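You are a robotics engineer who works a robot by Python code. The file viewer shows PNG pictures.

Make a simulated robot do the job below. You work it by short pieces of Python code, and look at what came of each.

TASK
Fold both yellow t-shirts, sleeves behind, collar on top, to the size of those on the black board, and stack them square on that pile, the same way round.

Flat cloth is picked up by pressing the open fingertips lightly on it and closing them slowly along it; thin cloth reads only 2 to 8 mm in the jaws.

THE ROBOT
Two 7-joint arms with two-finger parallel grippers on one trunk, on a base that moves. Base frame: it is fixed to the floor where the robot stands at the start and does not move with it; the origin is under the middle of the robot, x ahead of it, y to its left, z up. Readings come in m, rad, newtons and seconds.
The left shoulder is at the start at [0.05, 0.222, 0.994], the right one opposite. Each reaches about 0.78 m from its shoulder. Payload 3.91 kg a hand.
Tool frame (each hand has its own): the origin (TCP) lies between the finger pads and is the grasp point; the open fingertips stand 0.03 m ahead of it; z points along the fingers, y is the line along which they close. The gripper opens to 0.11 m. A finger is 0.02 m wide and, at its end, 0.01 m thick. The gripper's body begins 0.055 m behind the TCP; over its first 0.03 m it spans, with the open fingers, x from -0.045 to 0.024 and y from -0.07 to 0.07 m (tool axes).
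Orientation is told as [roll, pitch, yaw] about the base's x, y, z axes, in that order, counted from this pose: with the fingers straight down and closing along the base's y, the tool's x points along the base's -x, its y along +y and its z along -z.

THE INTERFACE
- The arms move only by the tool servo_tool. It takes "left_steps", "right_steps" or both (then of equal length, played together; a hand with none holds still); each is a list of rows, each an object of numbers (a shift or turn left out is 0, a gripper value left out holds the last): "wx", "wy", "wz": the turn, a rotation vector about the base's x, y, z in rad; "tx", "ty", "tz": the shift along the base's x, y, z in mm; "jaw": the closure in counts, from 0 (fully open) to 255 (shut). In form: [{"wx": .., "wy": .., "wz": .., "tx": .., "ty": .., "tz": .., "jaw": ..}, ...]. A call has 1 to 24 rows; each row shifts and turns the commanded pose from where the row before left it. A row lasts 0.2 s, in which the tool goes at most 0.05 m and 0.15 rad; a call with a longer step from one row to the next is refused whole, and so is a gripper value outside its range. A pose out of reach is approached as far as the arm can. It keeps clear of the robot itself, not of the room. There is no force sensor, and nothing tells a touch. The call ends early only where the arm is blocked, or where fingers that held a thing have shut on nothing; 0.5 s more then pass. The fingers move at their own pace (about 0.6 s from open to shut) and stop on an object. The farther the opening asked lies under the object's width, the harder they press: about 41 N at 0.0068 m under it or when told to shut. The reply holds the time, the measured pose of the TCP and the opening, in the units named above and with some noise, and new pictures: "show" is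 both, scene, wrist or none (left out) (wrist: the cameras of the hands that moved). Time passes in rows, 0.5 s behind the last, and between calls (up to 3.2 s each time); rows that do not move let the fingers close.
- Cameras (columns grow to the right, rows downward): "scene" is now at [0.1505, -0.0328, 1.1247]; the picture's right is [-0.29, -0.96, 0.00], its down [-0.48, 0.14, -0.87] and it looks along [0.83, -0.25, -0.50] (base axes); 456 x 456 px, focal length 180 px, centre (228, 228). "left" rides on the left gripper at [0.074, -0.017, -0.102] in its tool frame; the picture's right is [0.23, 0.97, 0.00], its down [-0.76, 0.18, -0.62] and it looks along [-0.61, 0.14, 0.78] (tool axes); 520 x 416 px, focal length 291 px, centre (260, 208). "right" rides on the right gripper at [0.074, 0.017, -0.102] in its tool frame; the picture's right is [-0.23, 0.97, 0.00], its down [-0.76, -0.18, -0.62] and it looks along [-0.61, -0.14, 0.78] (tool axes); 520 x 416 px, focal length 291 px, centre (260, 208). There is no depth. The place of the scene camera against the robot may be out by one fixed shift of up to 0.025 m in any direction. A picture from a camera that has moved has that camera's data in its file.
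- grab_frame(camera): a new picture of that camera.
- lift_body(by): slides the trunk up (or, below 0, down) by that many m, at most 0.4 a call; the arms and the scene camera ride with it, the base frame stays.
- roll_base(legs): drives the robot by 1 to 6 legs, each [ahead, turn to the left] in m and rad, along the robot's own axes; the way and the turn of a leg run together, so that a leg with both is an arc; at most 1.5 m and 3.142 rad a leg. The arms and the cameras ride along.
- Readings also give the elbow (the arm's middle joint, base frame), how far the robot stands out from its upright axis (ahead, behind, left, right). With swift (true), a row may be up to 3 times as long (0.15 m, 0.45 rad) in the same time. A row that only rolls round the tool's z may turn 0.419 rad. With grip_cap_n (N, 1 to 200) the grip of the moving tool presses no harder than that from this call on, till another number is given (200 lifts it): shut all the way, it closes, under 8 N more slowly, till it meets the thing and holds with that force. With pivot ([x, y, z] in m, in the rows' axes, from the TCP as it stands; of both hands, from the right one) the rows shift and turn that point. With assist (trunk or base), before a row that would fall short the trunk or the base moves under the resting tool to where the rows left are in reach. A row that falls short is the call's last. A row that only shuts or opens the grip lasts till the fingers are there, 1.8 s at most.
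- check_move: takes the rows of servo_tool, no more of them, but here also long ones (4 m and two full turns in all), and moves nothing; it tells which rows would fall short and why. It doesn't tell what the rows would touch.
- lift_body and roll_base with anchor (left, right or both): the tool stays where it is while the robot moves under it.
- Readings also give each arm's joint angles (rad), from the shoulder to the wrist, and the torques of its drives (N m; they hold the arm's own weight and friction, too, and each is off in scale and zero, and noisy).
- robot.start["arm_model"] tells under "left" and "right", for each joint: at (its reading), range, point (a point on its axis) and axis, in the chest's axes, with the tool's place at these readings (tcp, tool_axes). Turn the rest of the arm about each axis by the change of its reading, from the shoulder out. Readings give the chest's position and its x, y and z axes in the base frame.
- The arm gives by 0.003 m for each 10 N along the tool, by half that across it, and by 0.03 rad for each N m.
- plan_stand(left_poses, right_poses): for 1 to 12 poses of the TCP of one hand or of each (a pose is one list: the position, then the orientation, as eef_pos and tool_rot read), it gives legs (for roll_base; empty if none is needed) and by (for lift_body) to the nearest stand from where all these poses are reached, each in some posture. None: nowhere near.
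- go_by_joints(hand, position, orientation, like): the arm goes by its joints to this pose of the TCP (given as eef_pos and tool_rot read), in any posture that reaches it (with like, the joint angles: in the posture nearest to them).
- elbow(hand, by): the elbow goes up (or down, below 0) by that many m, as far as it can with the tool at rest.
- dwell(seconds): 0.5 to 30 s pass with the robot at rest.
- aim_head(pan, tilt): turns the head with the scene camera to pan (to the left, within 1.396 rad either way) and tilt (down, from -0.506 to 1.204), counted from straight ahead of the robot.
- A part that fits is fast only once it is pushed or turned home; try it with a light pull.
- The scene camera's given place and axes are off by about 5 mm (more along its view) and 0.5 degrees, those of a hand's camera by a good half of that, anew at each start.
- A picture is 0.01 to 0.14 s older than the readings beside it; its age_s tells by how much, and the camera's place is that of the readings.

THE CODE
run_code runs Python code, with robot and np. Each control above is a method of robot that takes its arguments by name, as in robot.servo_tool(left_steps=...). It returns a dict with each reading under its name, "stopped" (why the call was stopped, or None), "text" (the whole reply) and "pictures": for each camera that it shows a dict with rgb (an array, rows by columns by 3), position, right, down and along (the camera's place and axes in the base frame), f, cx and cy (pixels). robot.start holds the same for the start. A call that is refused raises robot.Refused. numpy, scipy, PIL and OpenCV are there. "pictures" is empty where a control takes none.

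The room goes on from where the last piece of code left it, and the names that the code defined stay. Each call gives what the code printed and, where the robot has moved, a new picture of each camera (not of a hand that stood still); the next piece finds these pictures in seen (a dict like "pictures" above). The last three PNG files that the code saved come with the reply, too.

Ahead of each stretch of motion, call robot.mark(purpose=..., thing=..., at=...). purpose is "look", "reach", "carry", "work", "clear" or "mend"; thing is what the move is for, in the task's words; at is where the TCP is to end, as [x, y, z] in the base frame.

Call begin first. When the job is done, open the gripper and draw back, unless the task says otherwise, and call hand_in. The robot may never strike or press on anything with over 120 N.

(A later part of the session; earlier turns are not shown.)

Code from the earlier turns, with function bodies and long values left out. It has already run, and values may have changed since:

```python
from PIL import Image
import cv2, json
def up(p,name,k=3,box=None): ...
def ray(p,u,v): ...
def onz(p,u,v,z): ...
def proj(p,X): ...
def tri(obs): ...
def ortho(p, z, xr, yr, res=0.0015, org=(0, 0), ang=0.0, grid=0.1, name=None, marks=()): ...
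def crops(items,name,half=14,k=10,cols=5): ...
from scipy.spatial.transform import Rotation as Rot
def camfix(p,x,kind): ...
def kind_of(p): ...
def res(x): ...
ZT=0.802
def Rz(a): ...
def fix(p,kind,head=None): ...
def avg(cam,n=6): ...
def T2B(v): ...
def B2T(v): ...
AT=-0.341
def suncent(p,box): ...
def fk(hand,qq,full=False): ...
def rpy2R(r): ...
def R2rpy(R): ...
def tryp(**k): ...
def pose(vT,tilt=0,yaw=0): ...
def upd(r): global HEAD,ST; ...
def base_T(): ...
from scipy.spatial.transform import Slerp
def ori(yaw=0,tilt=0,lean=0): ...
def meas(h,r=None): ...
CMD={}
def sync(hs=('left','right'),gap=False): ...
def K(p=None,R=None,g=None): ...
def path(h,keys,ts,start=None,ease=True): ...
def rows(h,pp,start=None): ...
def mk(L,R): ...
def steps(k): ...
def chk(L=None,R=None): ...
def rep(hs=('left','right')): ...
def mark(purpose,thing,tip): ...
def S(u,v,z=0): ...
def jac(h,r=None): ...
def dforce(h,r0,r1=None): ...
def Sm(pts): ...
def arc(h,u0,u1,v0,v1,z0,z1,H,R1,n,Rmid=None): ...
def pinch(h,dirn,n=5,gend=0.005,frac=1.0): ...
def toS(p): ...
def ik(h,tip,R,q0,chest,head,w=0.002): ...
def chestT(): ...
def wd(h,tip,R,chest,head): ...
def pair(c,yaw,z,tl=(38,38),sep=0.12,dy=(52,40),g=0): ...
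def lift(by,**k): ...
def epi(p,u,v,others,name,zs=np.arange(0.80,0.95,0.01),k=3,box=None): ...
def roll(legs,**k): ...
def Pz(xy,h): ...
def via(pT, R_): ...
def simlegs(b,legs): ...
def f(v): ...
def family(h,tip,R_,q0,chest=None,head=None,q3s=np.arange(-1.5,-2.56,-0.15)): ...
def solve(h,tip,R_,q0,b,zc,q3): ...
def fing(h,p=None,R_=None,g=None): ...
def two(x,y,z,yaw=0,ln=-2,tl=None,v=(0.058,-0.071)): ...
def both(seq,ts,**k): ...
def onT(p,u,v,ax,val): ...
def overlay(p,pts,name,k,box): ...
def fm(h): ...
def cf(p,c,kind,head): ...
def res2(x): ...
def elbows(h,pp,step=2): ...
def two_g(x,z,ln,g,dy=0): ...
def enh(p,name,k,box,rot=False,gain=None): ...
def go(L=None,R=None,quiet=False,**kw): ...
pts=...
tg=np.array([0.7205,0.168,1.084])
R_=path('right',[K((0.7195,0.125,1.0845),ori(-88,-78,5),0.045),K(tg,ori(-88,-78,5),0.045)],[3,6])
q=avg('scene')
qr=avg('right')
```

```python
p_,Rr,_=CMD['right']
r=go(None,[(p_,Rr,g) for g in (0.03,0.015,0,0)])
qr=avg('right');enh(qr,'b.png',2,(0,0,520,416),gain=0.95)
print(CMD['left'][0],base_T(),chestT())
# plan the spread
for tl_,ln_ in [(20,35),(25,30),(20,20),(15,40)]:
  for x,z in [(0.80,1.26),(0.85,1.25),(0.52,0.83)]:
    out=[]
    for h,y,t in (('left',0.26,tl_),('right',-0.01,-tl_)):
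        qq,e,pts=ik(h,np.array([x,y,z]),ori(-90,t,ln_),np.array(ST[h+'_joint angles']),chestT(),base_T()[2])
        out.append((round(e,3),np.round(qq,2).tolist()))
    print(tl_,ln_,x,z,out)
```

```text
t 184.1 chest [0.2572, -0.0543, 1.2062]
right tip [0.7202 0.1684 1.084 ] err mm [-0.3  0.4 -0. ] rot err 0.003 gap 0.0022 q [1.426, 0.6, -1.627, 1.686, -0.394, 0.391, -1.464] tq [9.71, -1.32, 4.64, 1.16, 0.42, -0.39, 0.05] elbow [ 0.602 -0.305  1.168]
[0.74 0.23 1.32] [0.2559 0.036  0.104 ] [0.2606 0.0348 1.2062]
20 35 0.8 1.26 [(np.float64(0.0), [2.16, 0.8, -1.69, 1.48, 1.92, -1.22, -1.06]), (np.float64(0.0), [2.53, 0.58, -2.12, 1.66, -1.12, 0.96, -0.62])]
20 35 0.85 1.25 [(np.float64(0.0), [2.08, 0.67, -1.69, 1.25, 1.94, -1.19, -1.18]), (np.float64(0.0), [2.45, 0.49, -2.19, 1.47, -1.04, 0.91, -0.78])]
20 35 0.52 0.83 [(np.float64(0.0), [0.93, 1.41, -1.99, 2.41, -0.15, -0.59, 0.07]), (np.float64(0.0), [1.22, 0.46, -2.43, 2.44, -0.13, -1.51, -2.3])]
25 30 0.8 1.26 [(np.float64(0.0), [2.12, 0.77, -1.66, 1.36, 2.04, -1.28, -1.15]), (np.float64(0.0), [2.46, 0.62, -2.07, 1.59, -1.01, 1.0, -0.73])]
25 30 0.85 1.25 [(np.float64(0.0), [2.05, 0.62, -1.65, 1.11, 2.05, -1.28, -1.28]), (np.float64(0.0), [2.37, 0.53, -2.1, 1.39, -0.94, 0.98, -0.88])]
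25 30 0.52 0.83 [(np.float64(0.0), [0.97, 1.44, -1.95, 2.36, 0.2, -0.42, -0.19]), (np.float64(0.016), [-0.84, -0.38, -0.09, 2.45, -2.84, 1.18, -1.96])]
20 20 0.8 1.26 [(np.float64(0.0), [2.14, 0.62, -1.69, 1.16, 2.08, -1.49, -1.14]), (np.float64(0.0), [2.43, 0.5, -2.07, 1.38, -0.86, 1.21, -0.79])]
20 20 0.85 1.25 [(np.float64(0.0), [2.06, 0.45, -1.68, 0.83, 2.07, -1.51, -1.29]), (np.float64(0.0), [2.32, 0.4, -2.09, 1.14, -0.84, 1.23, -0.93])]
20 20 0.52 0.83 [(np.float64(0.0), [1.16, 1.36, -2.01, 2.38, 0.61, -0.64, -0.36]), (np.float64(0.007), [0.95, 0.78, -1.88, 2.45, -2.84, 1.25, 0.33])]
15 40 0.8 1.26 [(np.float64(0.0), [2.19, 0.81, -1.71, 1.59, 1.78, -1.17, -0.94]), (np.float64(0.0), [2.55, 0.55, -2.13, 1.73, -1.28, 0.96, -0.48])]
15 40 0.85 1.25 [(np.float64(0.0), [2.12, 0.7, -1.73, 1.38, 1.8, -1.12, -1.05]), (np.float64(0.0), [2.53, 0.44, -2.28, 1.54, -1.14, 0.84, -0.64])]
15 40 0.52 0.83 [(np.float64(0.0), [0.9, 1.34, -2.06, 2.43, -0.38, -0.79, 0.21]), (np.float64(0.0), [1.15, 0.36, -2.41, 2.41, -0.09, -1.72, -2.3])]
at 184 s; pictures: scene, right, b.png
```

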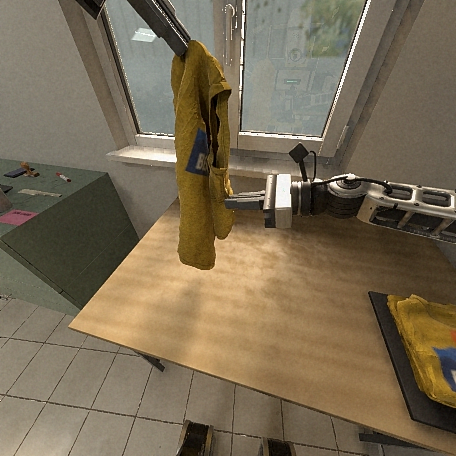

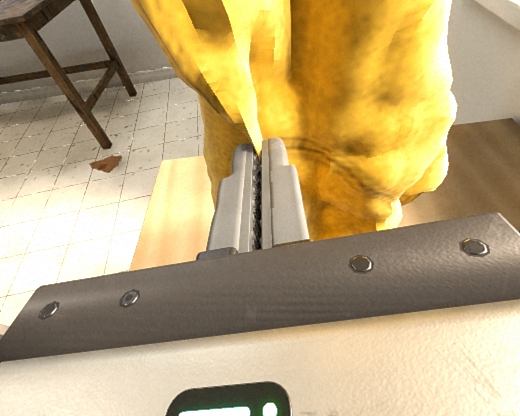

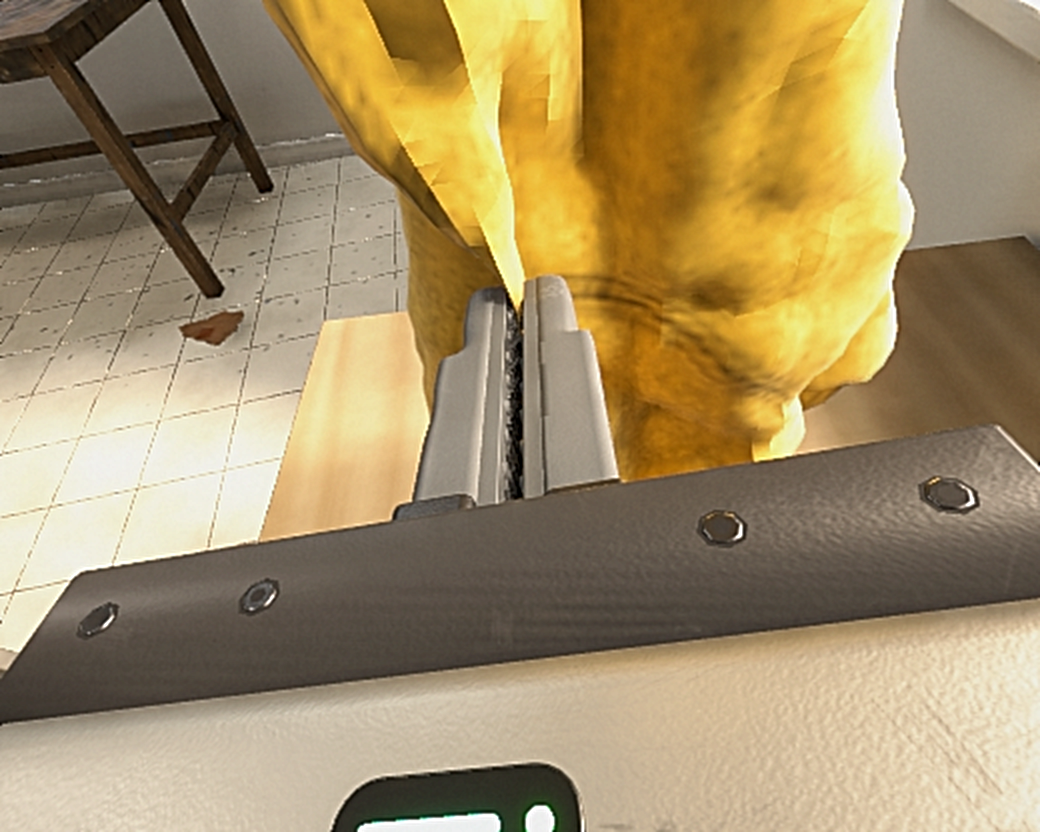

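```python
a=CMD['left'];b=CMD['right']
m0=(a[0]+b[0])/2;d0=a[0]-b[0];L0=np.linalg.norm(d0);print(L0)
m1=np.array([0.84,0.07,1.265]);d1=np.array([0,1.,0]);L1=0.258
n=13;Ls=[];Rs_=[]
sL=Slerp([0,1],Rot.from_matrix([a[1],ori(-90,18,38)]));sR=Slerp([0,1],Rot.from_matrix([b[1],ori(-90,-18,38)]))
om=np.arccos(d0@d1/L0)
for i in range(1,n+1):
    t=i/n;t=0.45*t+0.55*(3*t*t-2*t**3)
    d=(np.sin((1-t)*om)*d0/L0+np.sin(t*om)*d1)/np.sin(om)
    Ln=L0+(L1-L0)*t**2;m=m0+(m1-m0)*t+np.array([0,0,0.02*np.sin(np.pi*t)])
    Ls.append((m+d*Ln/2,sL(t).as_matrix(),0));Rs_.append((m-d*Ln/2,sR(t).as_matrix(),0))
print([np.round(x[0],3).tolist() for x in Ls[::3]],[np.round(x[0],3).tolist() for x in Rs_[::3]])
chk(Ls,Rs_);elbows('right',Rs_);elbows('left',Ls)
```

```text
0.2447861311430858
[[0.745, 0.231, 1.324], [0.767, 0.235, 1.334], [0.796, 0.231, 1.326], [0.823, 0.216, 1.294], [0.84, 0.199, 1.265]] [[0.725, 0.156, 1.091], [0.751, 0.096, 1.132], [0.785, 0.025, 1.187], [0.818, -0.03, 1.235], [0.84, -0.059, 1.265]]
{'left_steps': (np.float64(15.7), np.float64(0.026), 13), 'right_steps': (np.float64(31.6), np.float64(0.117), 13)}
every row is in reach
right [(0.0, -0.325, -0.071, 1.75), (0.0, -0.343, -0.1, 1.79), (0.0, -0.35, -0.123, 1.79), (0.0, -0.345, -0.135, 1.73), (0.0, -0.332, -0.136, 1.66), (0.0, -0.316, -0.13, 1.59)]
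left [(0.0, 0.481, 0.341, 1.48), (0.0, 0.471, 0.336, 1.4), (0.0, 0.46, 0.327, 1.35), (0.0, 0.451, 0.312, 1.34), (0.0, 0.443, 0.293, 1.35), (0.0, 0.434, 0.274, 1.36)]
at 184 s; pictures: scene
```

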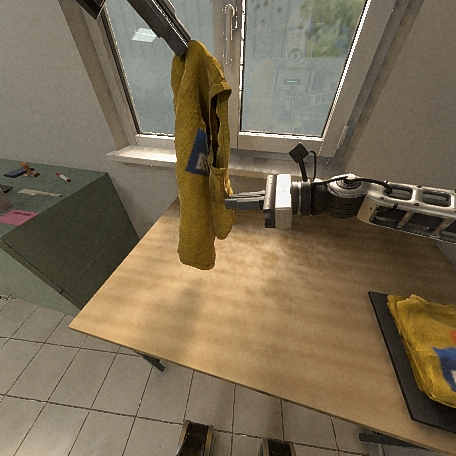

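```python
mark('work','second yellow t-shirt: spread it by the shoulders',Rs_[-1][0])
r=go(Ls,Rs_)
q=avg('scene');qr=avg('right');ql=avg('left')
enh(q,'a.png',4,(130,30,390,290))
```

```text
t 187.6 chest [0.2572, -0.0544, 1.2061]
left tip [0.84   0.1993 1.265 ] err mm [ 0.   0.3 -0. ] rot err 0.005 gap 0.0017 q [2.15, 0.588, -1.717, 1.37, 1.85, -1.131, -0.965] tq [14.51, -0.86, 7.19, -2.14, -0.07, 0.65, -0.18] elbow [0.489 0.431 1.345]
right tip [ 0.8394 -0.059   1.2657] err mm [-0.6  0.   0.7] rot err 0.005 gap 0.0025 q [2.51, 0.635, -2.175, 1.567, -1.134, 0.958, -0.778] tq [8.25, -3.68, 2.97, -4.17, -0.27, -0.89, 0.06] elbow [ 0.506 -0.328  1.401]
at 189 s; pictures: scene, right, left, a.png
```

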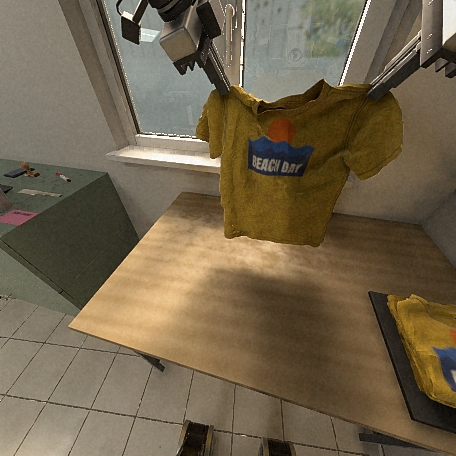

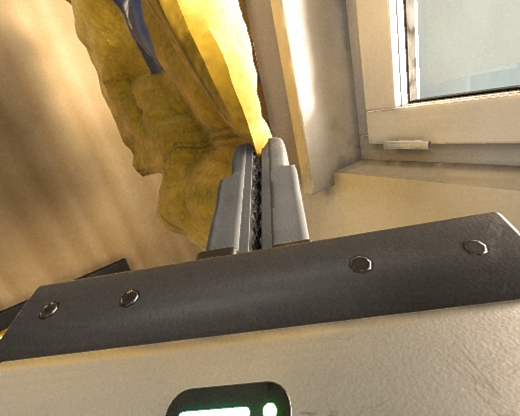

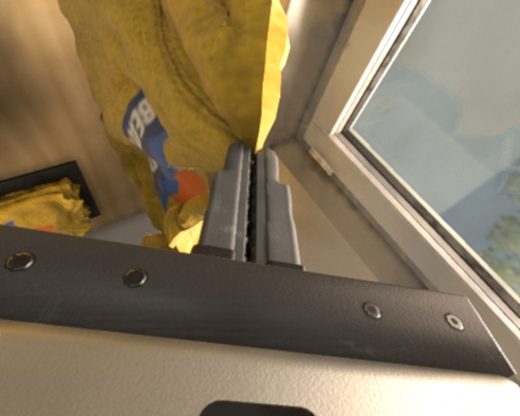

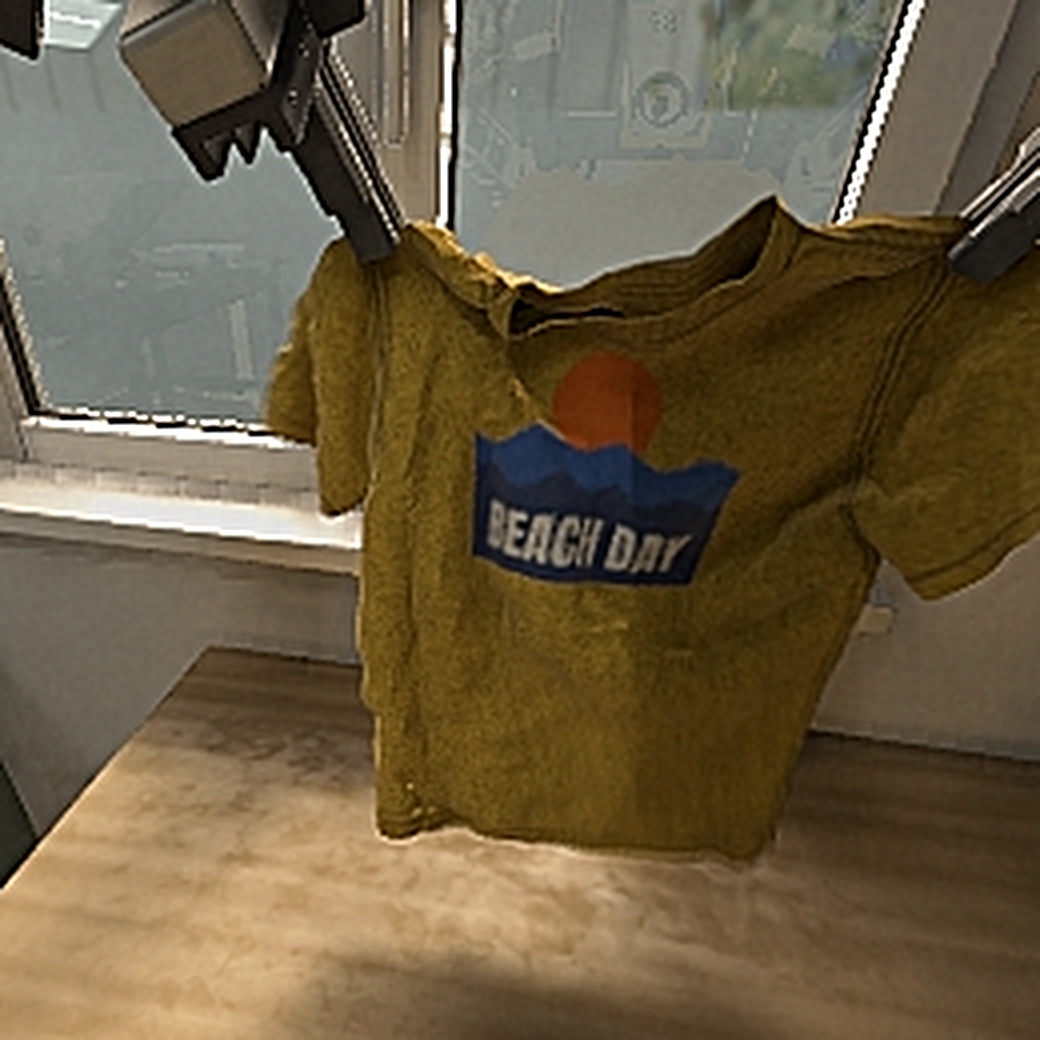

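```python
def orthoX(p,x,yr,zr,res,name):
    zs=np.arange(zr[1],zr[0],-res);ys=np.arange(yr[1],yr[0],-res)
    Z,Y=np.meshgrid(zs,ys,indexing='ij')
    W=np.stack([np.full_like(Z,x),Y,Z],-1)@Rz(AT).T
    uv=proj(p,W).astype(np.float32)
    im=cv2.remap(np.asarray(p['rgb']).astype(np.uint8),uv[...,0]-0.5,uv[...,1]-0.5,cv2.INTER_CUBIC)
    im=np.clip(im*1.35,0,255).astype(np.uint8);ov=im.copy()
    for g in np.arange(np.ceil(zr[0]/.05)*.05,zr[1],.05):
        r_=int((zr[1]-g)/res);cv2.line(ov,(0,r_),(im.shape[1],r_),(0,255,255),1);cv2.putText(im,'%.2f'%g,(2,r_-2),0,0.4,(255,255,255),1)
    for g in np.arange(np.ceil(yr[0]/.05)*.05,yr[1],.05):
        r_=int((yr[1]-g)/res);cv2.line(ov,(r_,0),(r_,im.shape[0]),(0,255,255),1);cv2.putText(im,'%.2f'%g,(r_+2,12),0,0.4,(255,255,255),1)
    Image.fromarray(cv2.addWeighted(ov,0.25,im,0.75,0)).save(name)
print(np.allclose(T2B([1,2,3]),Rz(AT)@[1,2,3]))
orthoX(q,0.84,(-0.22,0.36),(0.78,1.33),0.0006,'a.png')
enh(ql,'b.png',2,(0,0,520,416),gain=1.1);enh(qr,'c.png',2,(0,0,520,416),gain=1.0)
```

```text
True
at 189 s; pictures: a.png, b.png, c.png
```

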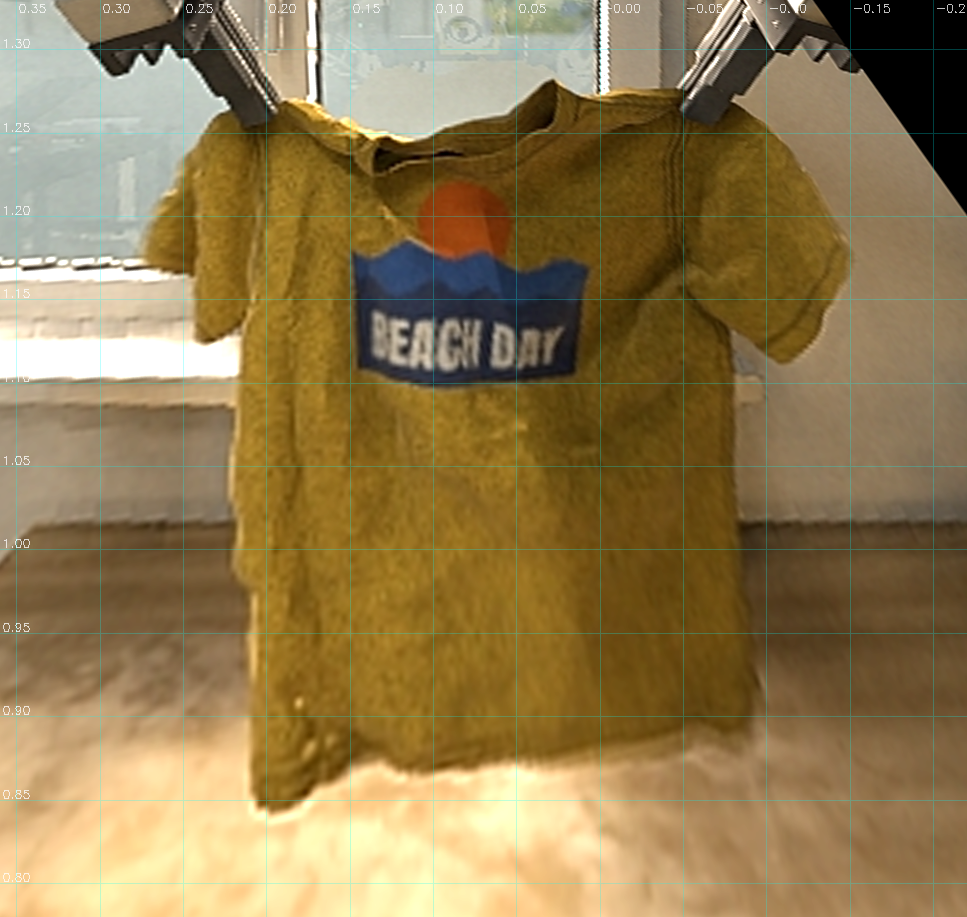

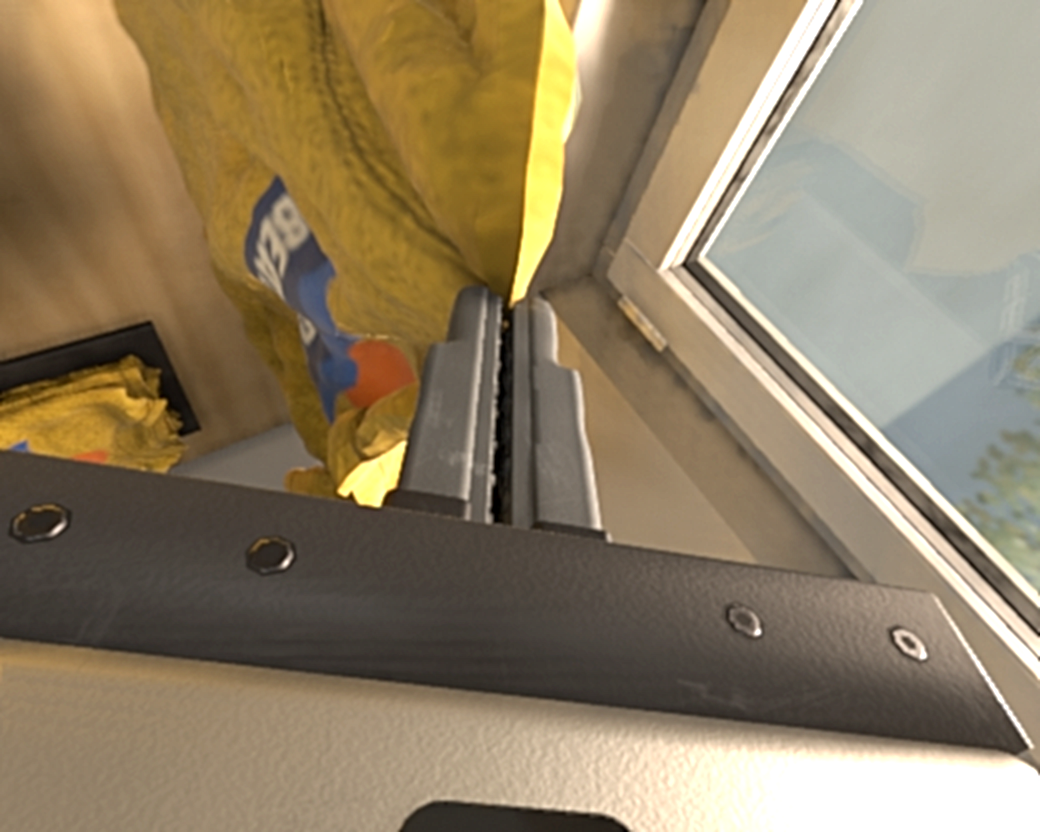

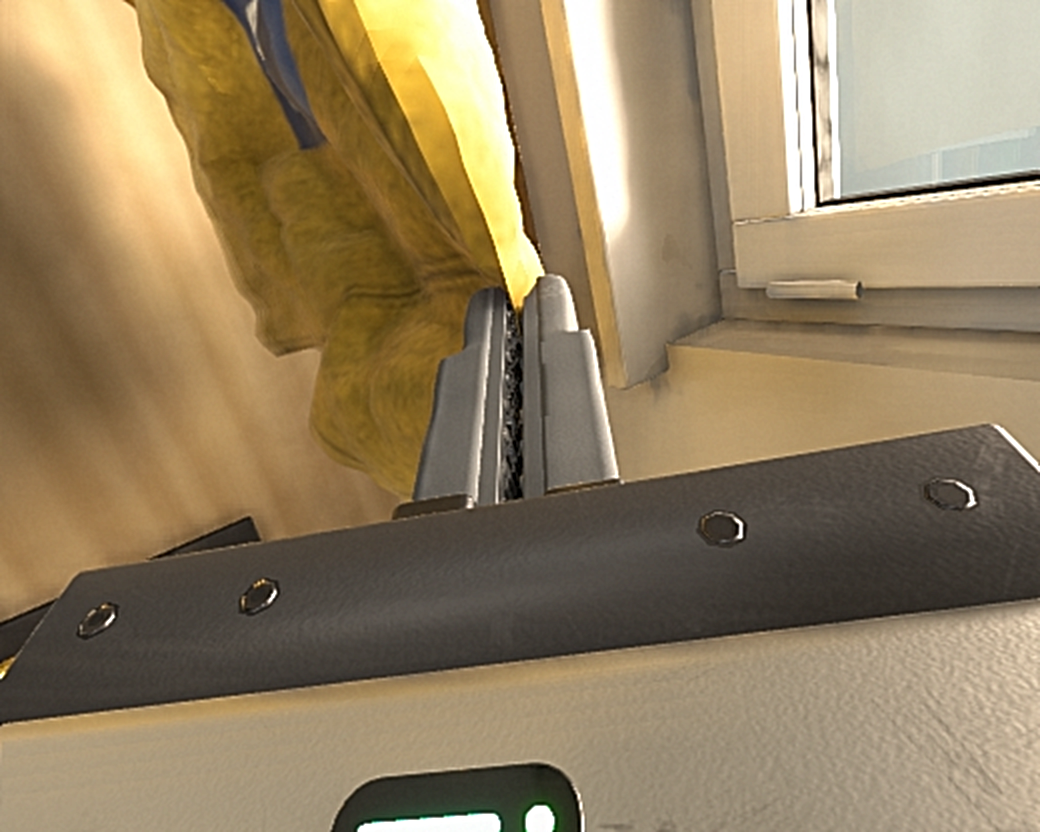

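```python
cy=0.07
Ls=path('left',[K((0.93,cy+0.141,1.255),ori(-90,16,45),0)],[5])
Rs_=path('right',[K((0.93,cy-0.141,1.255),ori(-90,-18,45),0)],[5])
chk(Ls,Rs_)
mark('work','second yellow t-shirt: spread it by the shoulders',Rs_[-1][0])
r=go(Ls,Rs_)
q=avg('scene');qr=avg('right');ql=avg('left')
orthoX(q,0.93,(-0.22,0.36),(0.78,1.33),0.0006,'a.png')
enh(ql,'b.png',2,(0,0,520,416),gain=1.1)
```

```text
{'left_steps': (np.float64(23.3), np.float64(0.033), 5), 'right_steps': (np.float64(23.4), np.float64(0.032), 5)}
every row is in reach
t 191.3 chest [0.257, -0.0544, 1.2058]
left tip [0.9295 0.2113 1.255 ] err mm [-0.5  0.3  0. ] rot err 0.003 gap 0.0017 q [2.026, 0.419, -1.721, 1.014, 1.808, -1.004, -1.171] tq [16.45, 0.3, 6.36, -1.26, -0.23, 0.85, -0.1] elbow [0.528 0.39  1.326]
right tip [ 0.9294 -0.0705  1.2553] err mm [-0.6  0.5  0.3] rot err 0.005 gap 0.0025 q [2.314, 0.562, -2.149, 1.292, -1.189, 0.827, -0.953] tq [9.37, -2.52, 2.94, -3.99, -0.26, -1.28, 0.02] elbow [ 0.547 -0.304  1.374]
at 193 s; pictures: scene, right, left, a.png, b.png
```

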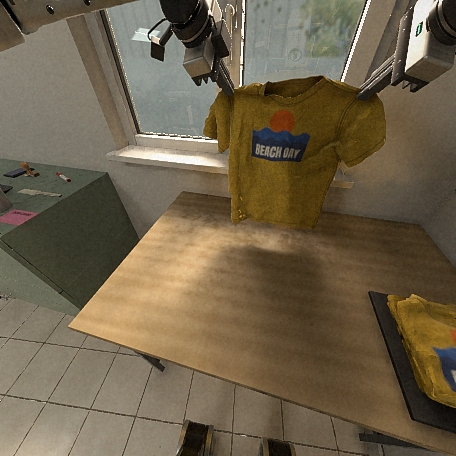

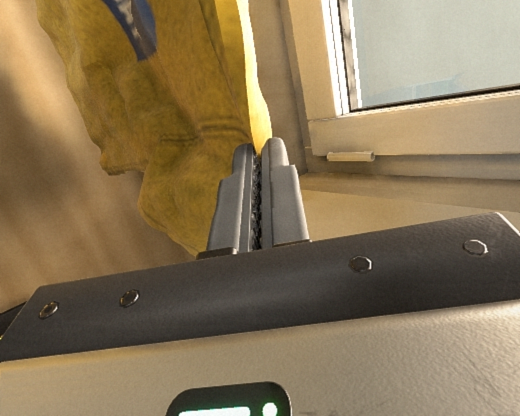

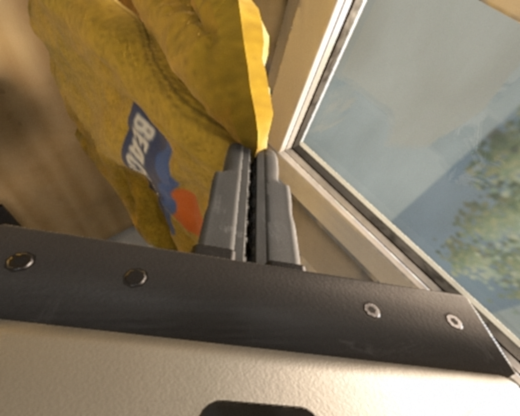

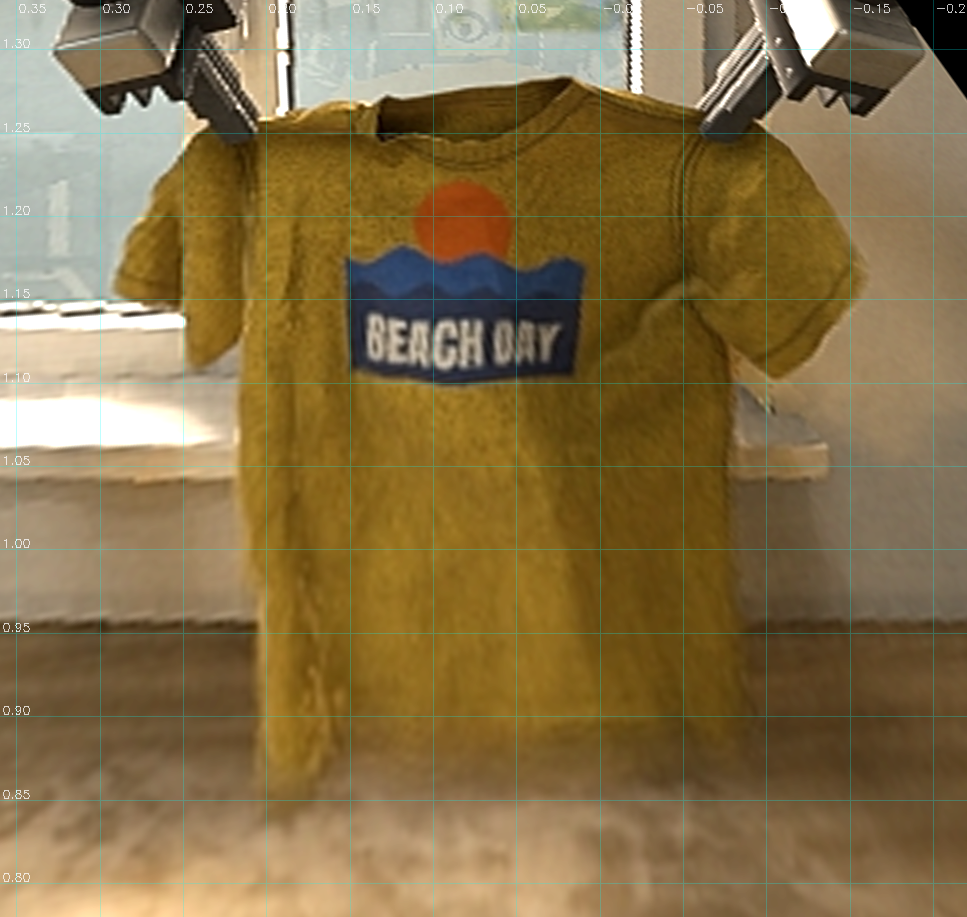

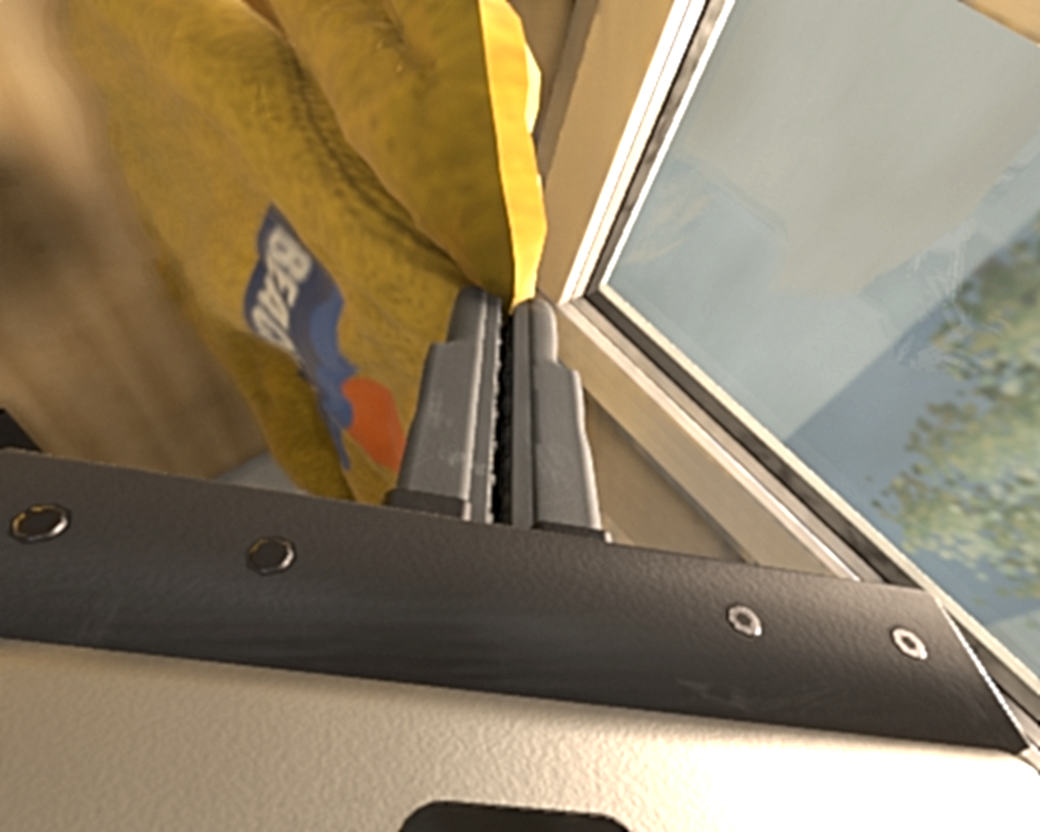

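```python
q=avg('scene');qr=avg('right');ql=avg('left')
orthoX(q,0.93,(-0.22,0.36),(0.78,1.33),0.0006,'a.png')
enh(q,'b.png',8,(195,80,290,240),gain=1.6)
enh(ql,'c.png',3,(0,0,330,260),gain=1.3)
```

```text
at 194 s; pictures: a.png, b.png, c.png
```

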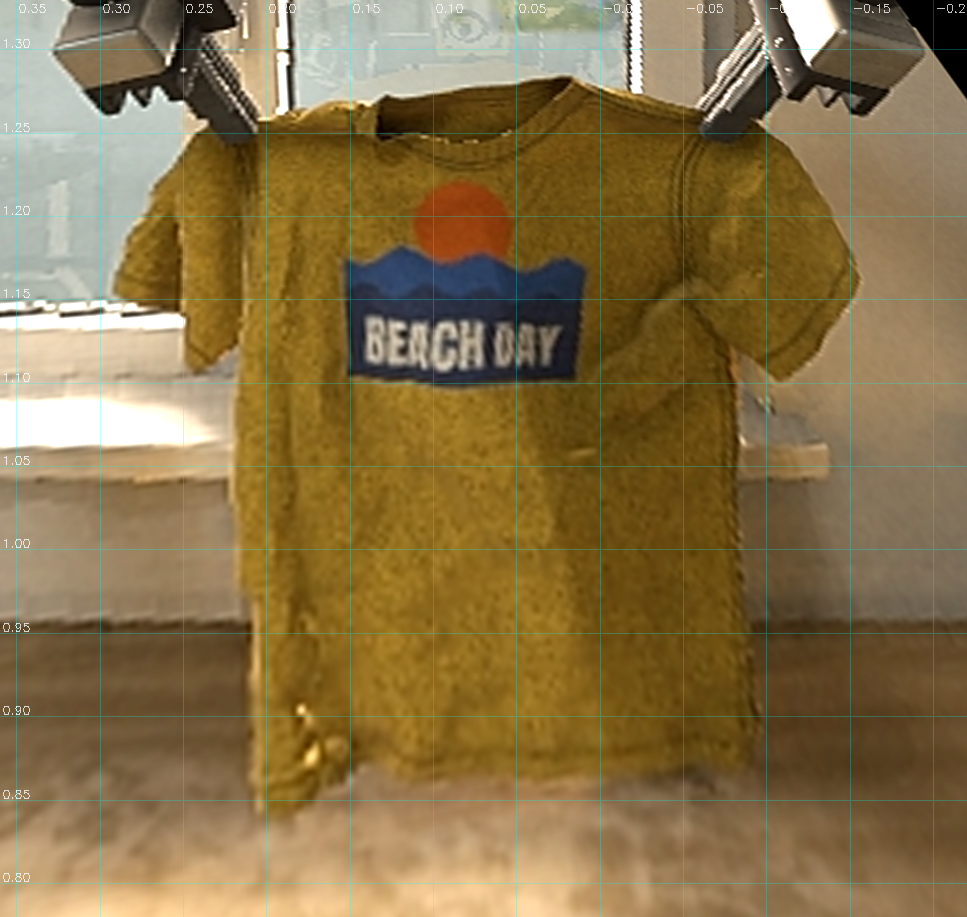

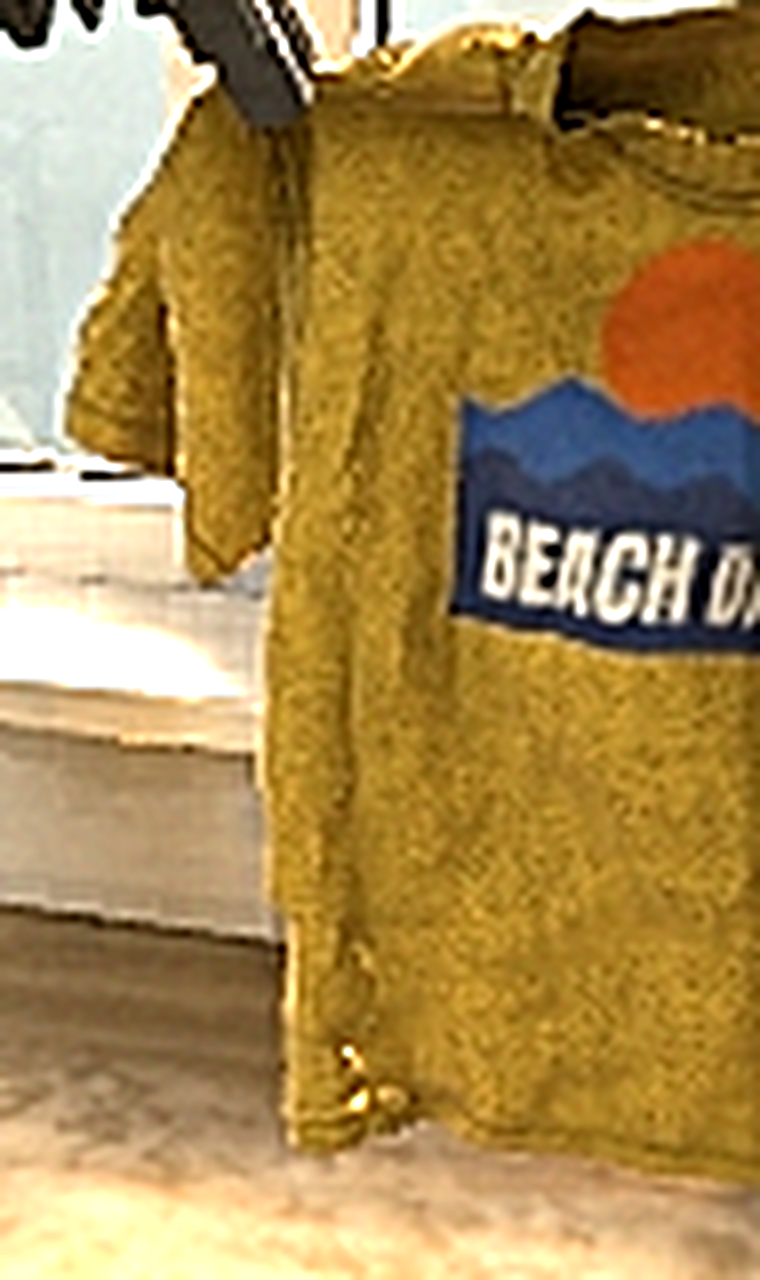

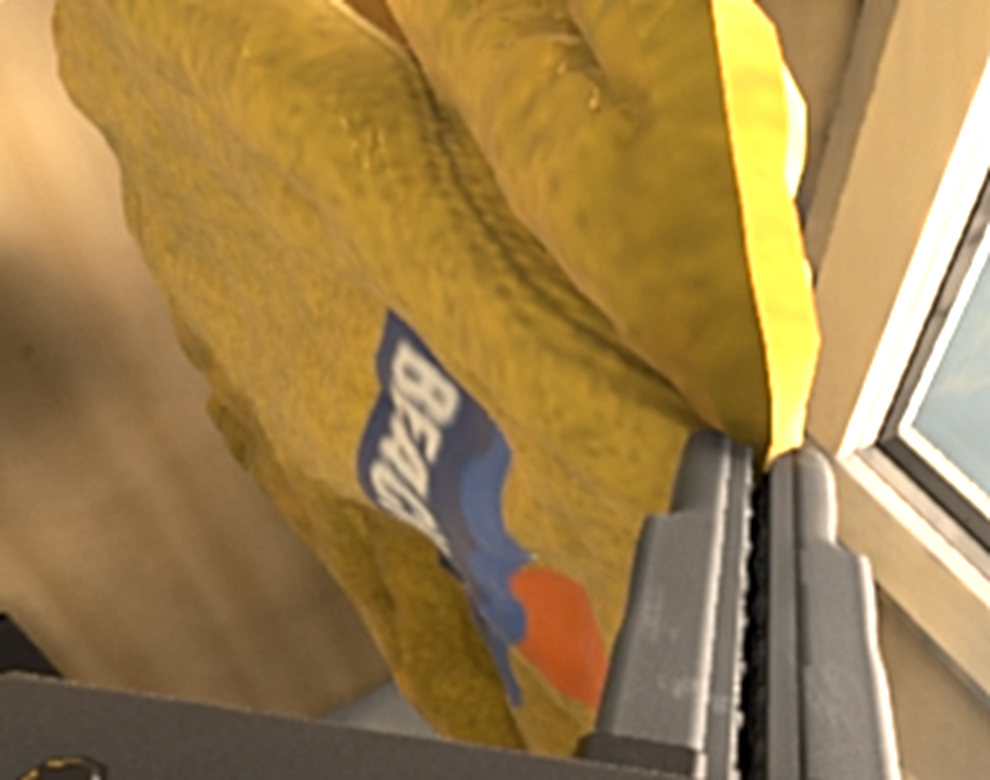

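```python
def lay(lnE,tlE,xe=0.52):
    ks=[(0.965,1.235,48,17),(0.945,1.195,48,17),(0.80,1.06,48,18),(0.64,0.915,(48+lnE)/2,(18+tlE)/2),(xe+0.03,0.838,lnE,tlE),(xe,0.816,lnE,tlE)]
    ts=[3,5,10,15,19,22]
    L=path('left',[K((x,cy+0.141,z),ori(-90,t,l),0) for x,z,l,t in ks],ts)
    R=path('right',[K((x,cy-0.141,z),ori(-90,-t,l),0) for x,z,l,t in ks],ts)
    return L,R
for lnE,tlE in [(50,18),(40,25),(30,30),(45,30)]:
    L,R=lay(lnE,tlE);print(lnE,tlE);chk(L,R);elbows('right',R,3);elbows('left',L,3)
print(ST['stands out'])
```

```text
50 18
{'left_steps': (np.float64(45.8), np.float64(0.024), 22), 'right_steps': (np.float64(45.8), np.float64(0.024), 22)}
right hand would fall short: row 14, 15, 16, 17, 18, 19, 20, 21, 22 (row 14: joint 5 at its end (1 is at the shoulder); short by 0.039 m and 0.0 rad; no clear posture reaches the last pose from here; it does with the base -0.1 m ahead and 0.0 to the left; it does with the tool turned by [0.122, 0.14, 0.175] rad about the base axes; with assist the robot looks for a place from which the rows are in reach)
right [(0.0, -0.289, -0.135, 1.19), (0.0, -0.316, -0.136, 1.52), (0.0, -0.375, -0.138, 2.01), (0.0, -0.401, -0.139, 2.37), (0.015, -0.083, -0.154, 2.49), (0.0, -0.097, -0.139, 2.45), (0.0, -0.129, -0.139, 2.37)]
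left [(0.0, 0.371, 0.275, 0.86), (0.0, 0.423, 0.276, 1.28), (0.0, 0.485, 0.278, 1.82), (0.0, 0.521, 0.279, 2.21), (0.0, 0.535, 0.279, 2.4), (0.0, 0.535, 0.279, 2.4), (0.0, 0.531, 0.279, 2.35)]
40 25
{'left_steps': (np.float64(45.3), np.float64(0.031), 22), 'right_steps': (np.float64(45.3), np.float64(0.031), 22)}
right hand would fall short: row 15 (row 15: joint 4, 5 at its end (1 is at the shoulder); short by 0.007 m and 0.0 rad; another posture of the arm reaches the last pose; with assist the robot looks for a place from which the rows are in reach)
right [(0.0, -0.289, -0.135, 1.19), (0.0, -0.316, -0.136, 1.52), (0.0, -0.374, -0.138, 2.01), (0.0, -0.404, -0.143, 2.36), (0.005, -0.319, -0.155, 2.49), (0.0, -0.27, -0.163, 2.48), (0.0, -0.268, -0.164, 2.43)]
left [(0.0, 0.371, 0.275, 0.86), (0.0, 0.423, 0.276, 1.28), (0.0, 0.485, 0.278, 1.82), (0.0, 0.522, 0.283, 2.19), (0.0, 0.539, 0.292, 2.37), (0.0, 0.544, 0.303, 2.38), (0.0, 0.543, 0.304, 2.35)]
30 30
{'left_steps': (np.float64(44.9), np.float64(0.062), 22), 'right_steps': (np.float64(44.9), np.float64(0.062), 22)}
every row is in reach
right [(0.0, -0.289, -0.135, 1.19), (0.0, -0.316, -0.136, 1.52), (0.0, -0.374, -0.138, 2.01), (0.0, -0.405, -0.145, 2.35), (0.001, -0.439, -0.161, 2.49), (0.0, -0.435, -0.179, 2.46), (0.0, -0.401, -0.181, 2.43)]
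left [(0.0, 0.371, 0.275, 0.86), (0.0, 0.423, 0.276, 1.28), (0.0, 0.485, 0.278, 1.82), (0.0, 0.521, 0.285, 2.18), (0.0, 0.54, 0.301, 2.34), (0.0, 0.546, 0.319, 2.33), (0.0, 0.547, 0.321, 2.32)]
45 30
{'left_steps': (np.float64(45.6), np.float64(0.036), 22), 'right_steps': (np.float64(45.6), np.float64(0.036), 22)}
every row is in reach
right [(0.0, -0.289, -0.135, 1.19), (0.0, -0.316, -0.136, 1.52), (0.0, -0.374, -0.138, 2.01), (0.0, -0.406, -0.145, 2.36), (0.002, -0.338, -0.162, 2.49), (0.0, -0.344, -0.179, 2.44), (0.0, -0.333, -0.181, 2.37)]
left [(0.0, 0.371, 0.275, 0.86), (0.0, 0.423, 0.276, 1.28), (0.0, 0.485, 0.278, 1.82), (0.0, 0.523, 0.285, 2.19), (0.0, 0.542, 0.301, 2.36), (0.0, 0.547, 0.319, 2.33), (0.0, 0.545, 0.321, 2.29)]
[0.69, 0.29, 0.39, 0.44]
at 194 s; pictures: scene
```

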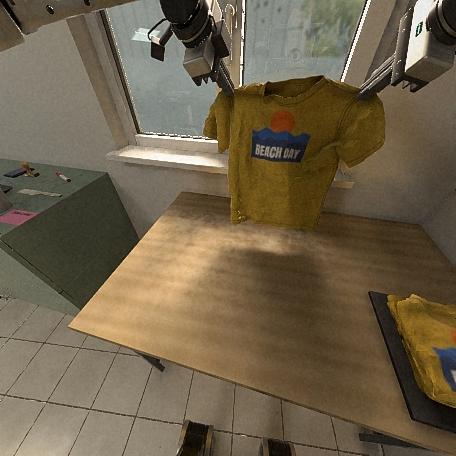

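```python
ks=[(0.985,1.235,52,15,18),(0.965,1.195,52,15,18),(0.815,1.06,48,15,24),(0.655,0.915,45,17,32),(0.565,0.840,45,17,30),(0.535,0.820,45,17,28)]
ts=[3,5,10,15,19,22]
L=path('left',[K((x,cy+0.141,z),ori(-90,a,l),0) for x,z,l,a,b in ks],ts)
R=path('right',[K((x,cy-0.141,z),ori(-90,-b,l),0) for x,z,l,a,b in ks],ts)
chk(L,R);elbows('right',R,2);elbows('left',L,2)
for h,pp in (('left',L),('right',R)):
    print(h,min(p[2] for p in sum(fing(h,pp[-1][0],pp[-1][1],0.002),[]))-ZT)
    Rr=pp[-1][1];body=[pp[-1][0]-d*Rr[:,2]+x*Rr[:,0]+y*Rr[:,1] for d in (0.085,0.115) for x in (-0.045,0.024) for y in (-0.07,0.07)]
    print(np.round(sorted(body,key=lambda a:a[2])[:2],3))
```

```text
{'left_steps': (np.float64(45.4), np.float64(0.054), 22), 'right_steps': (np.float64(45.5), np.float64(0.053), 22)}
every row is in reach
right [(0.0, -0.288, -0.139, 1.17), (0.0, -0.292, -0.139, 1.22), (0.0, -0.313, -0.141, 1.48), (0.0, -0.356, -0.15, 1.8), (0.0, -0.395, -0.161, 2.07), (0.0, -0.422, -0.173, 2.27), (0.0, -0.447, -0.184, 2.38), (0.0, -0.423, -0.186, 2.42), (0.0, -0.369, -0.183, 2.41), (0.0, -0.334, -0.179, 2.39), (0.0, -0.311, -0.174, 2.37)]
left [(0.0, 0.364, 0.269, 0.84), (0.0, 0.373, 0.268, 0.91), (0.0, 0.412, 0.268, 1.23), (0.0, 0.454, 0.268, 1.6), (0.0, 0.487, 0.268, 1.91), (0.0, 0.51, 0.272, 2.15), (0.0, 0.525, 0.275, 2.31), (0.0, 0.531, 0.275, 2.38), (0.0, 0.532, 0.275, 2.39), (0.0, 0.531, 0.275, 2.38), (0.0, 0.53, 0.275, 2.37)]
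left 0.008154445256582599
[[0.433 0.259 0.823]
 [0.419 0.193 0.837]]
right 0.006902160150746295
[[ 0.447 -0.151  0.809]
 [ 0.429 -0.165  0.827]]
at 194 s; pictures: scene
```

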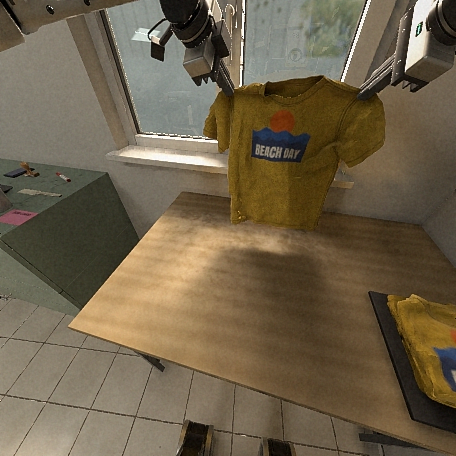

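```python
ks=[(0.985,1.235,52,15,18),(0.965,1.195,52,15,18),(0.815,1.06,48,15,24),(0.655,0.915,45,17,32),(0.565,0.840,42,17,30),(0.535,0.820,40,17,28)]
L=path('left',[K((x,cy+0.141,z),ori(-90,a,l),0) for x,z,l,a,b in ks],ts)
R=path('right',[K((x,cy-0.141,z),ori(-90,-b,l),0) for x,z,l,a,b in ks],ts)
mark('work','second yellow t-shirt: lay it flat, face down',R[-1][0])
r=go(L,R)
r=upd(robot.aim_head(pan=0.0,tilt=1.15))
q=avg('scene');qr=avg('right');ql=avg('left')
_=ortho(q,ZT+0.004,(0.42,1.05),(-0.27,0.40),0.0007,ang=AT,grid=0.05,name='a.png')
```

```text
t 199.9 chest [0.257, -0.0542, 1.2062]
left tip [0.5343 0.2119 0.82  ] err mm [-0.7  0.9  0. ] rot err 0.005 gap 0.0017 q [1.007, 1.107, -2.166, 2.391, -0.351, -0.929, 0.304] tq [5.5, 3.22, 3.94, 5.11, -0.3, -0.07, -0.15] elbow [0.379 0.53  1.117]
right tip [ 0.5349 -0.071   0.82  ] err mm [-0.1 -0.  -0. ] rot err 0.001 gap 0.0025 q [-0.799, 0.468, -0.213, 2.4, -2.859, 0.691, -1.232] tq [-1.94, 0.73, 0.35, 6.51, 0.21, -0.86, 0.06] elbow [ 0.17  -0.329  1.006]
at 201 s; pictures: scene, right, left, a.png
```

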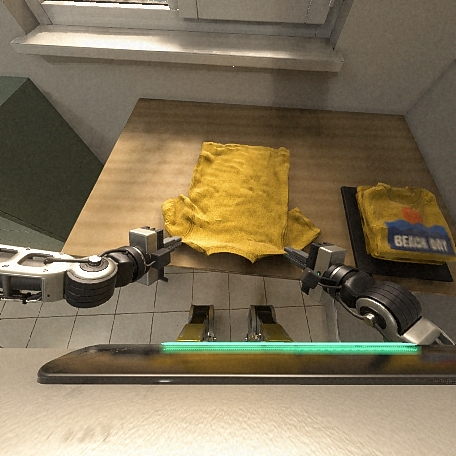

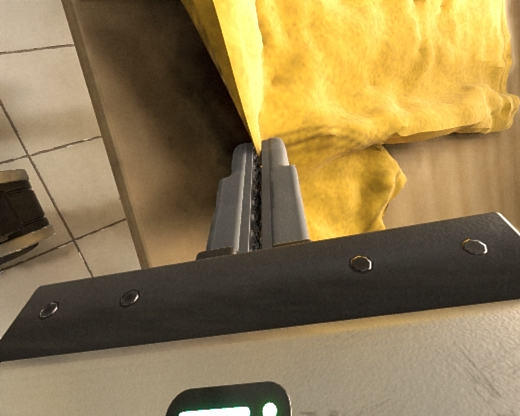

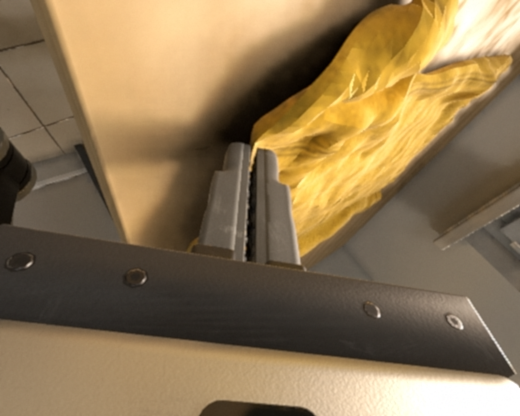

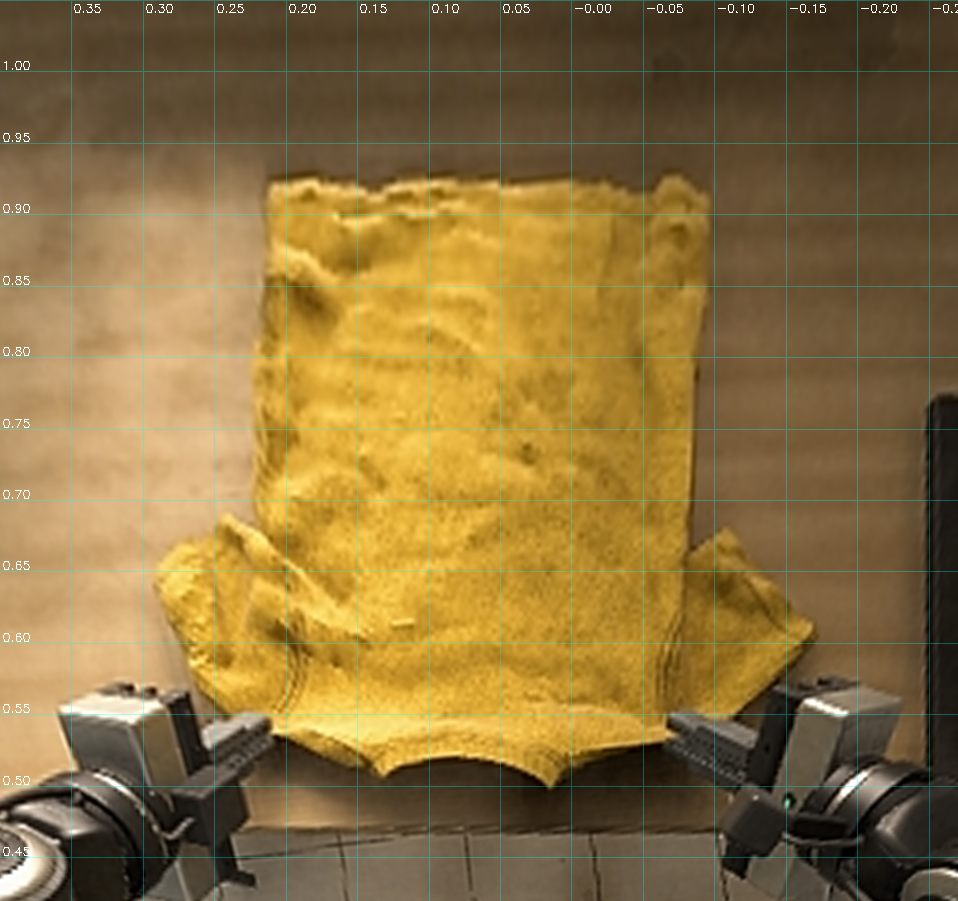

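```python
q=avg('scene',12)
enh(q,'a.png',6,(150,130,330,275))
enh(qr,'b.png',3,(160,0,520,250),gain=0.95)
enh(ql,'c.png',3,(200,0,520,270),gain=0.95)
```

```text
at 201 s; pictures: a.png, b.png, c.png
```

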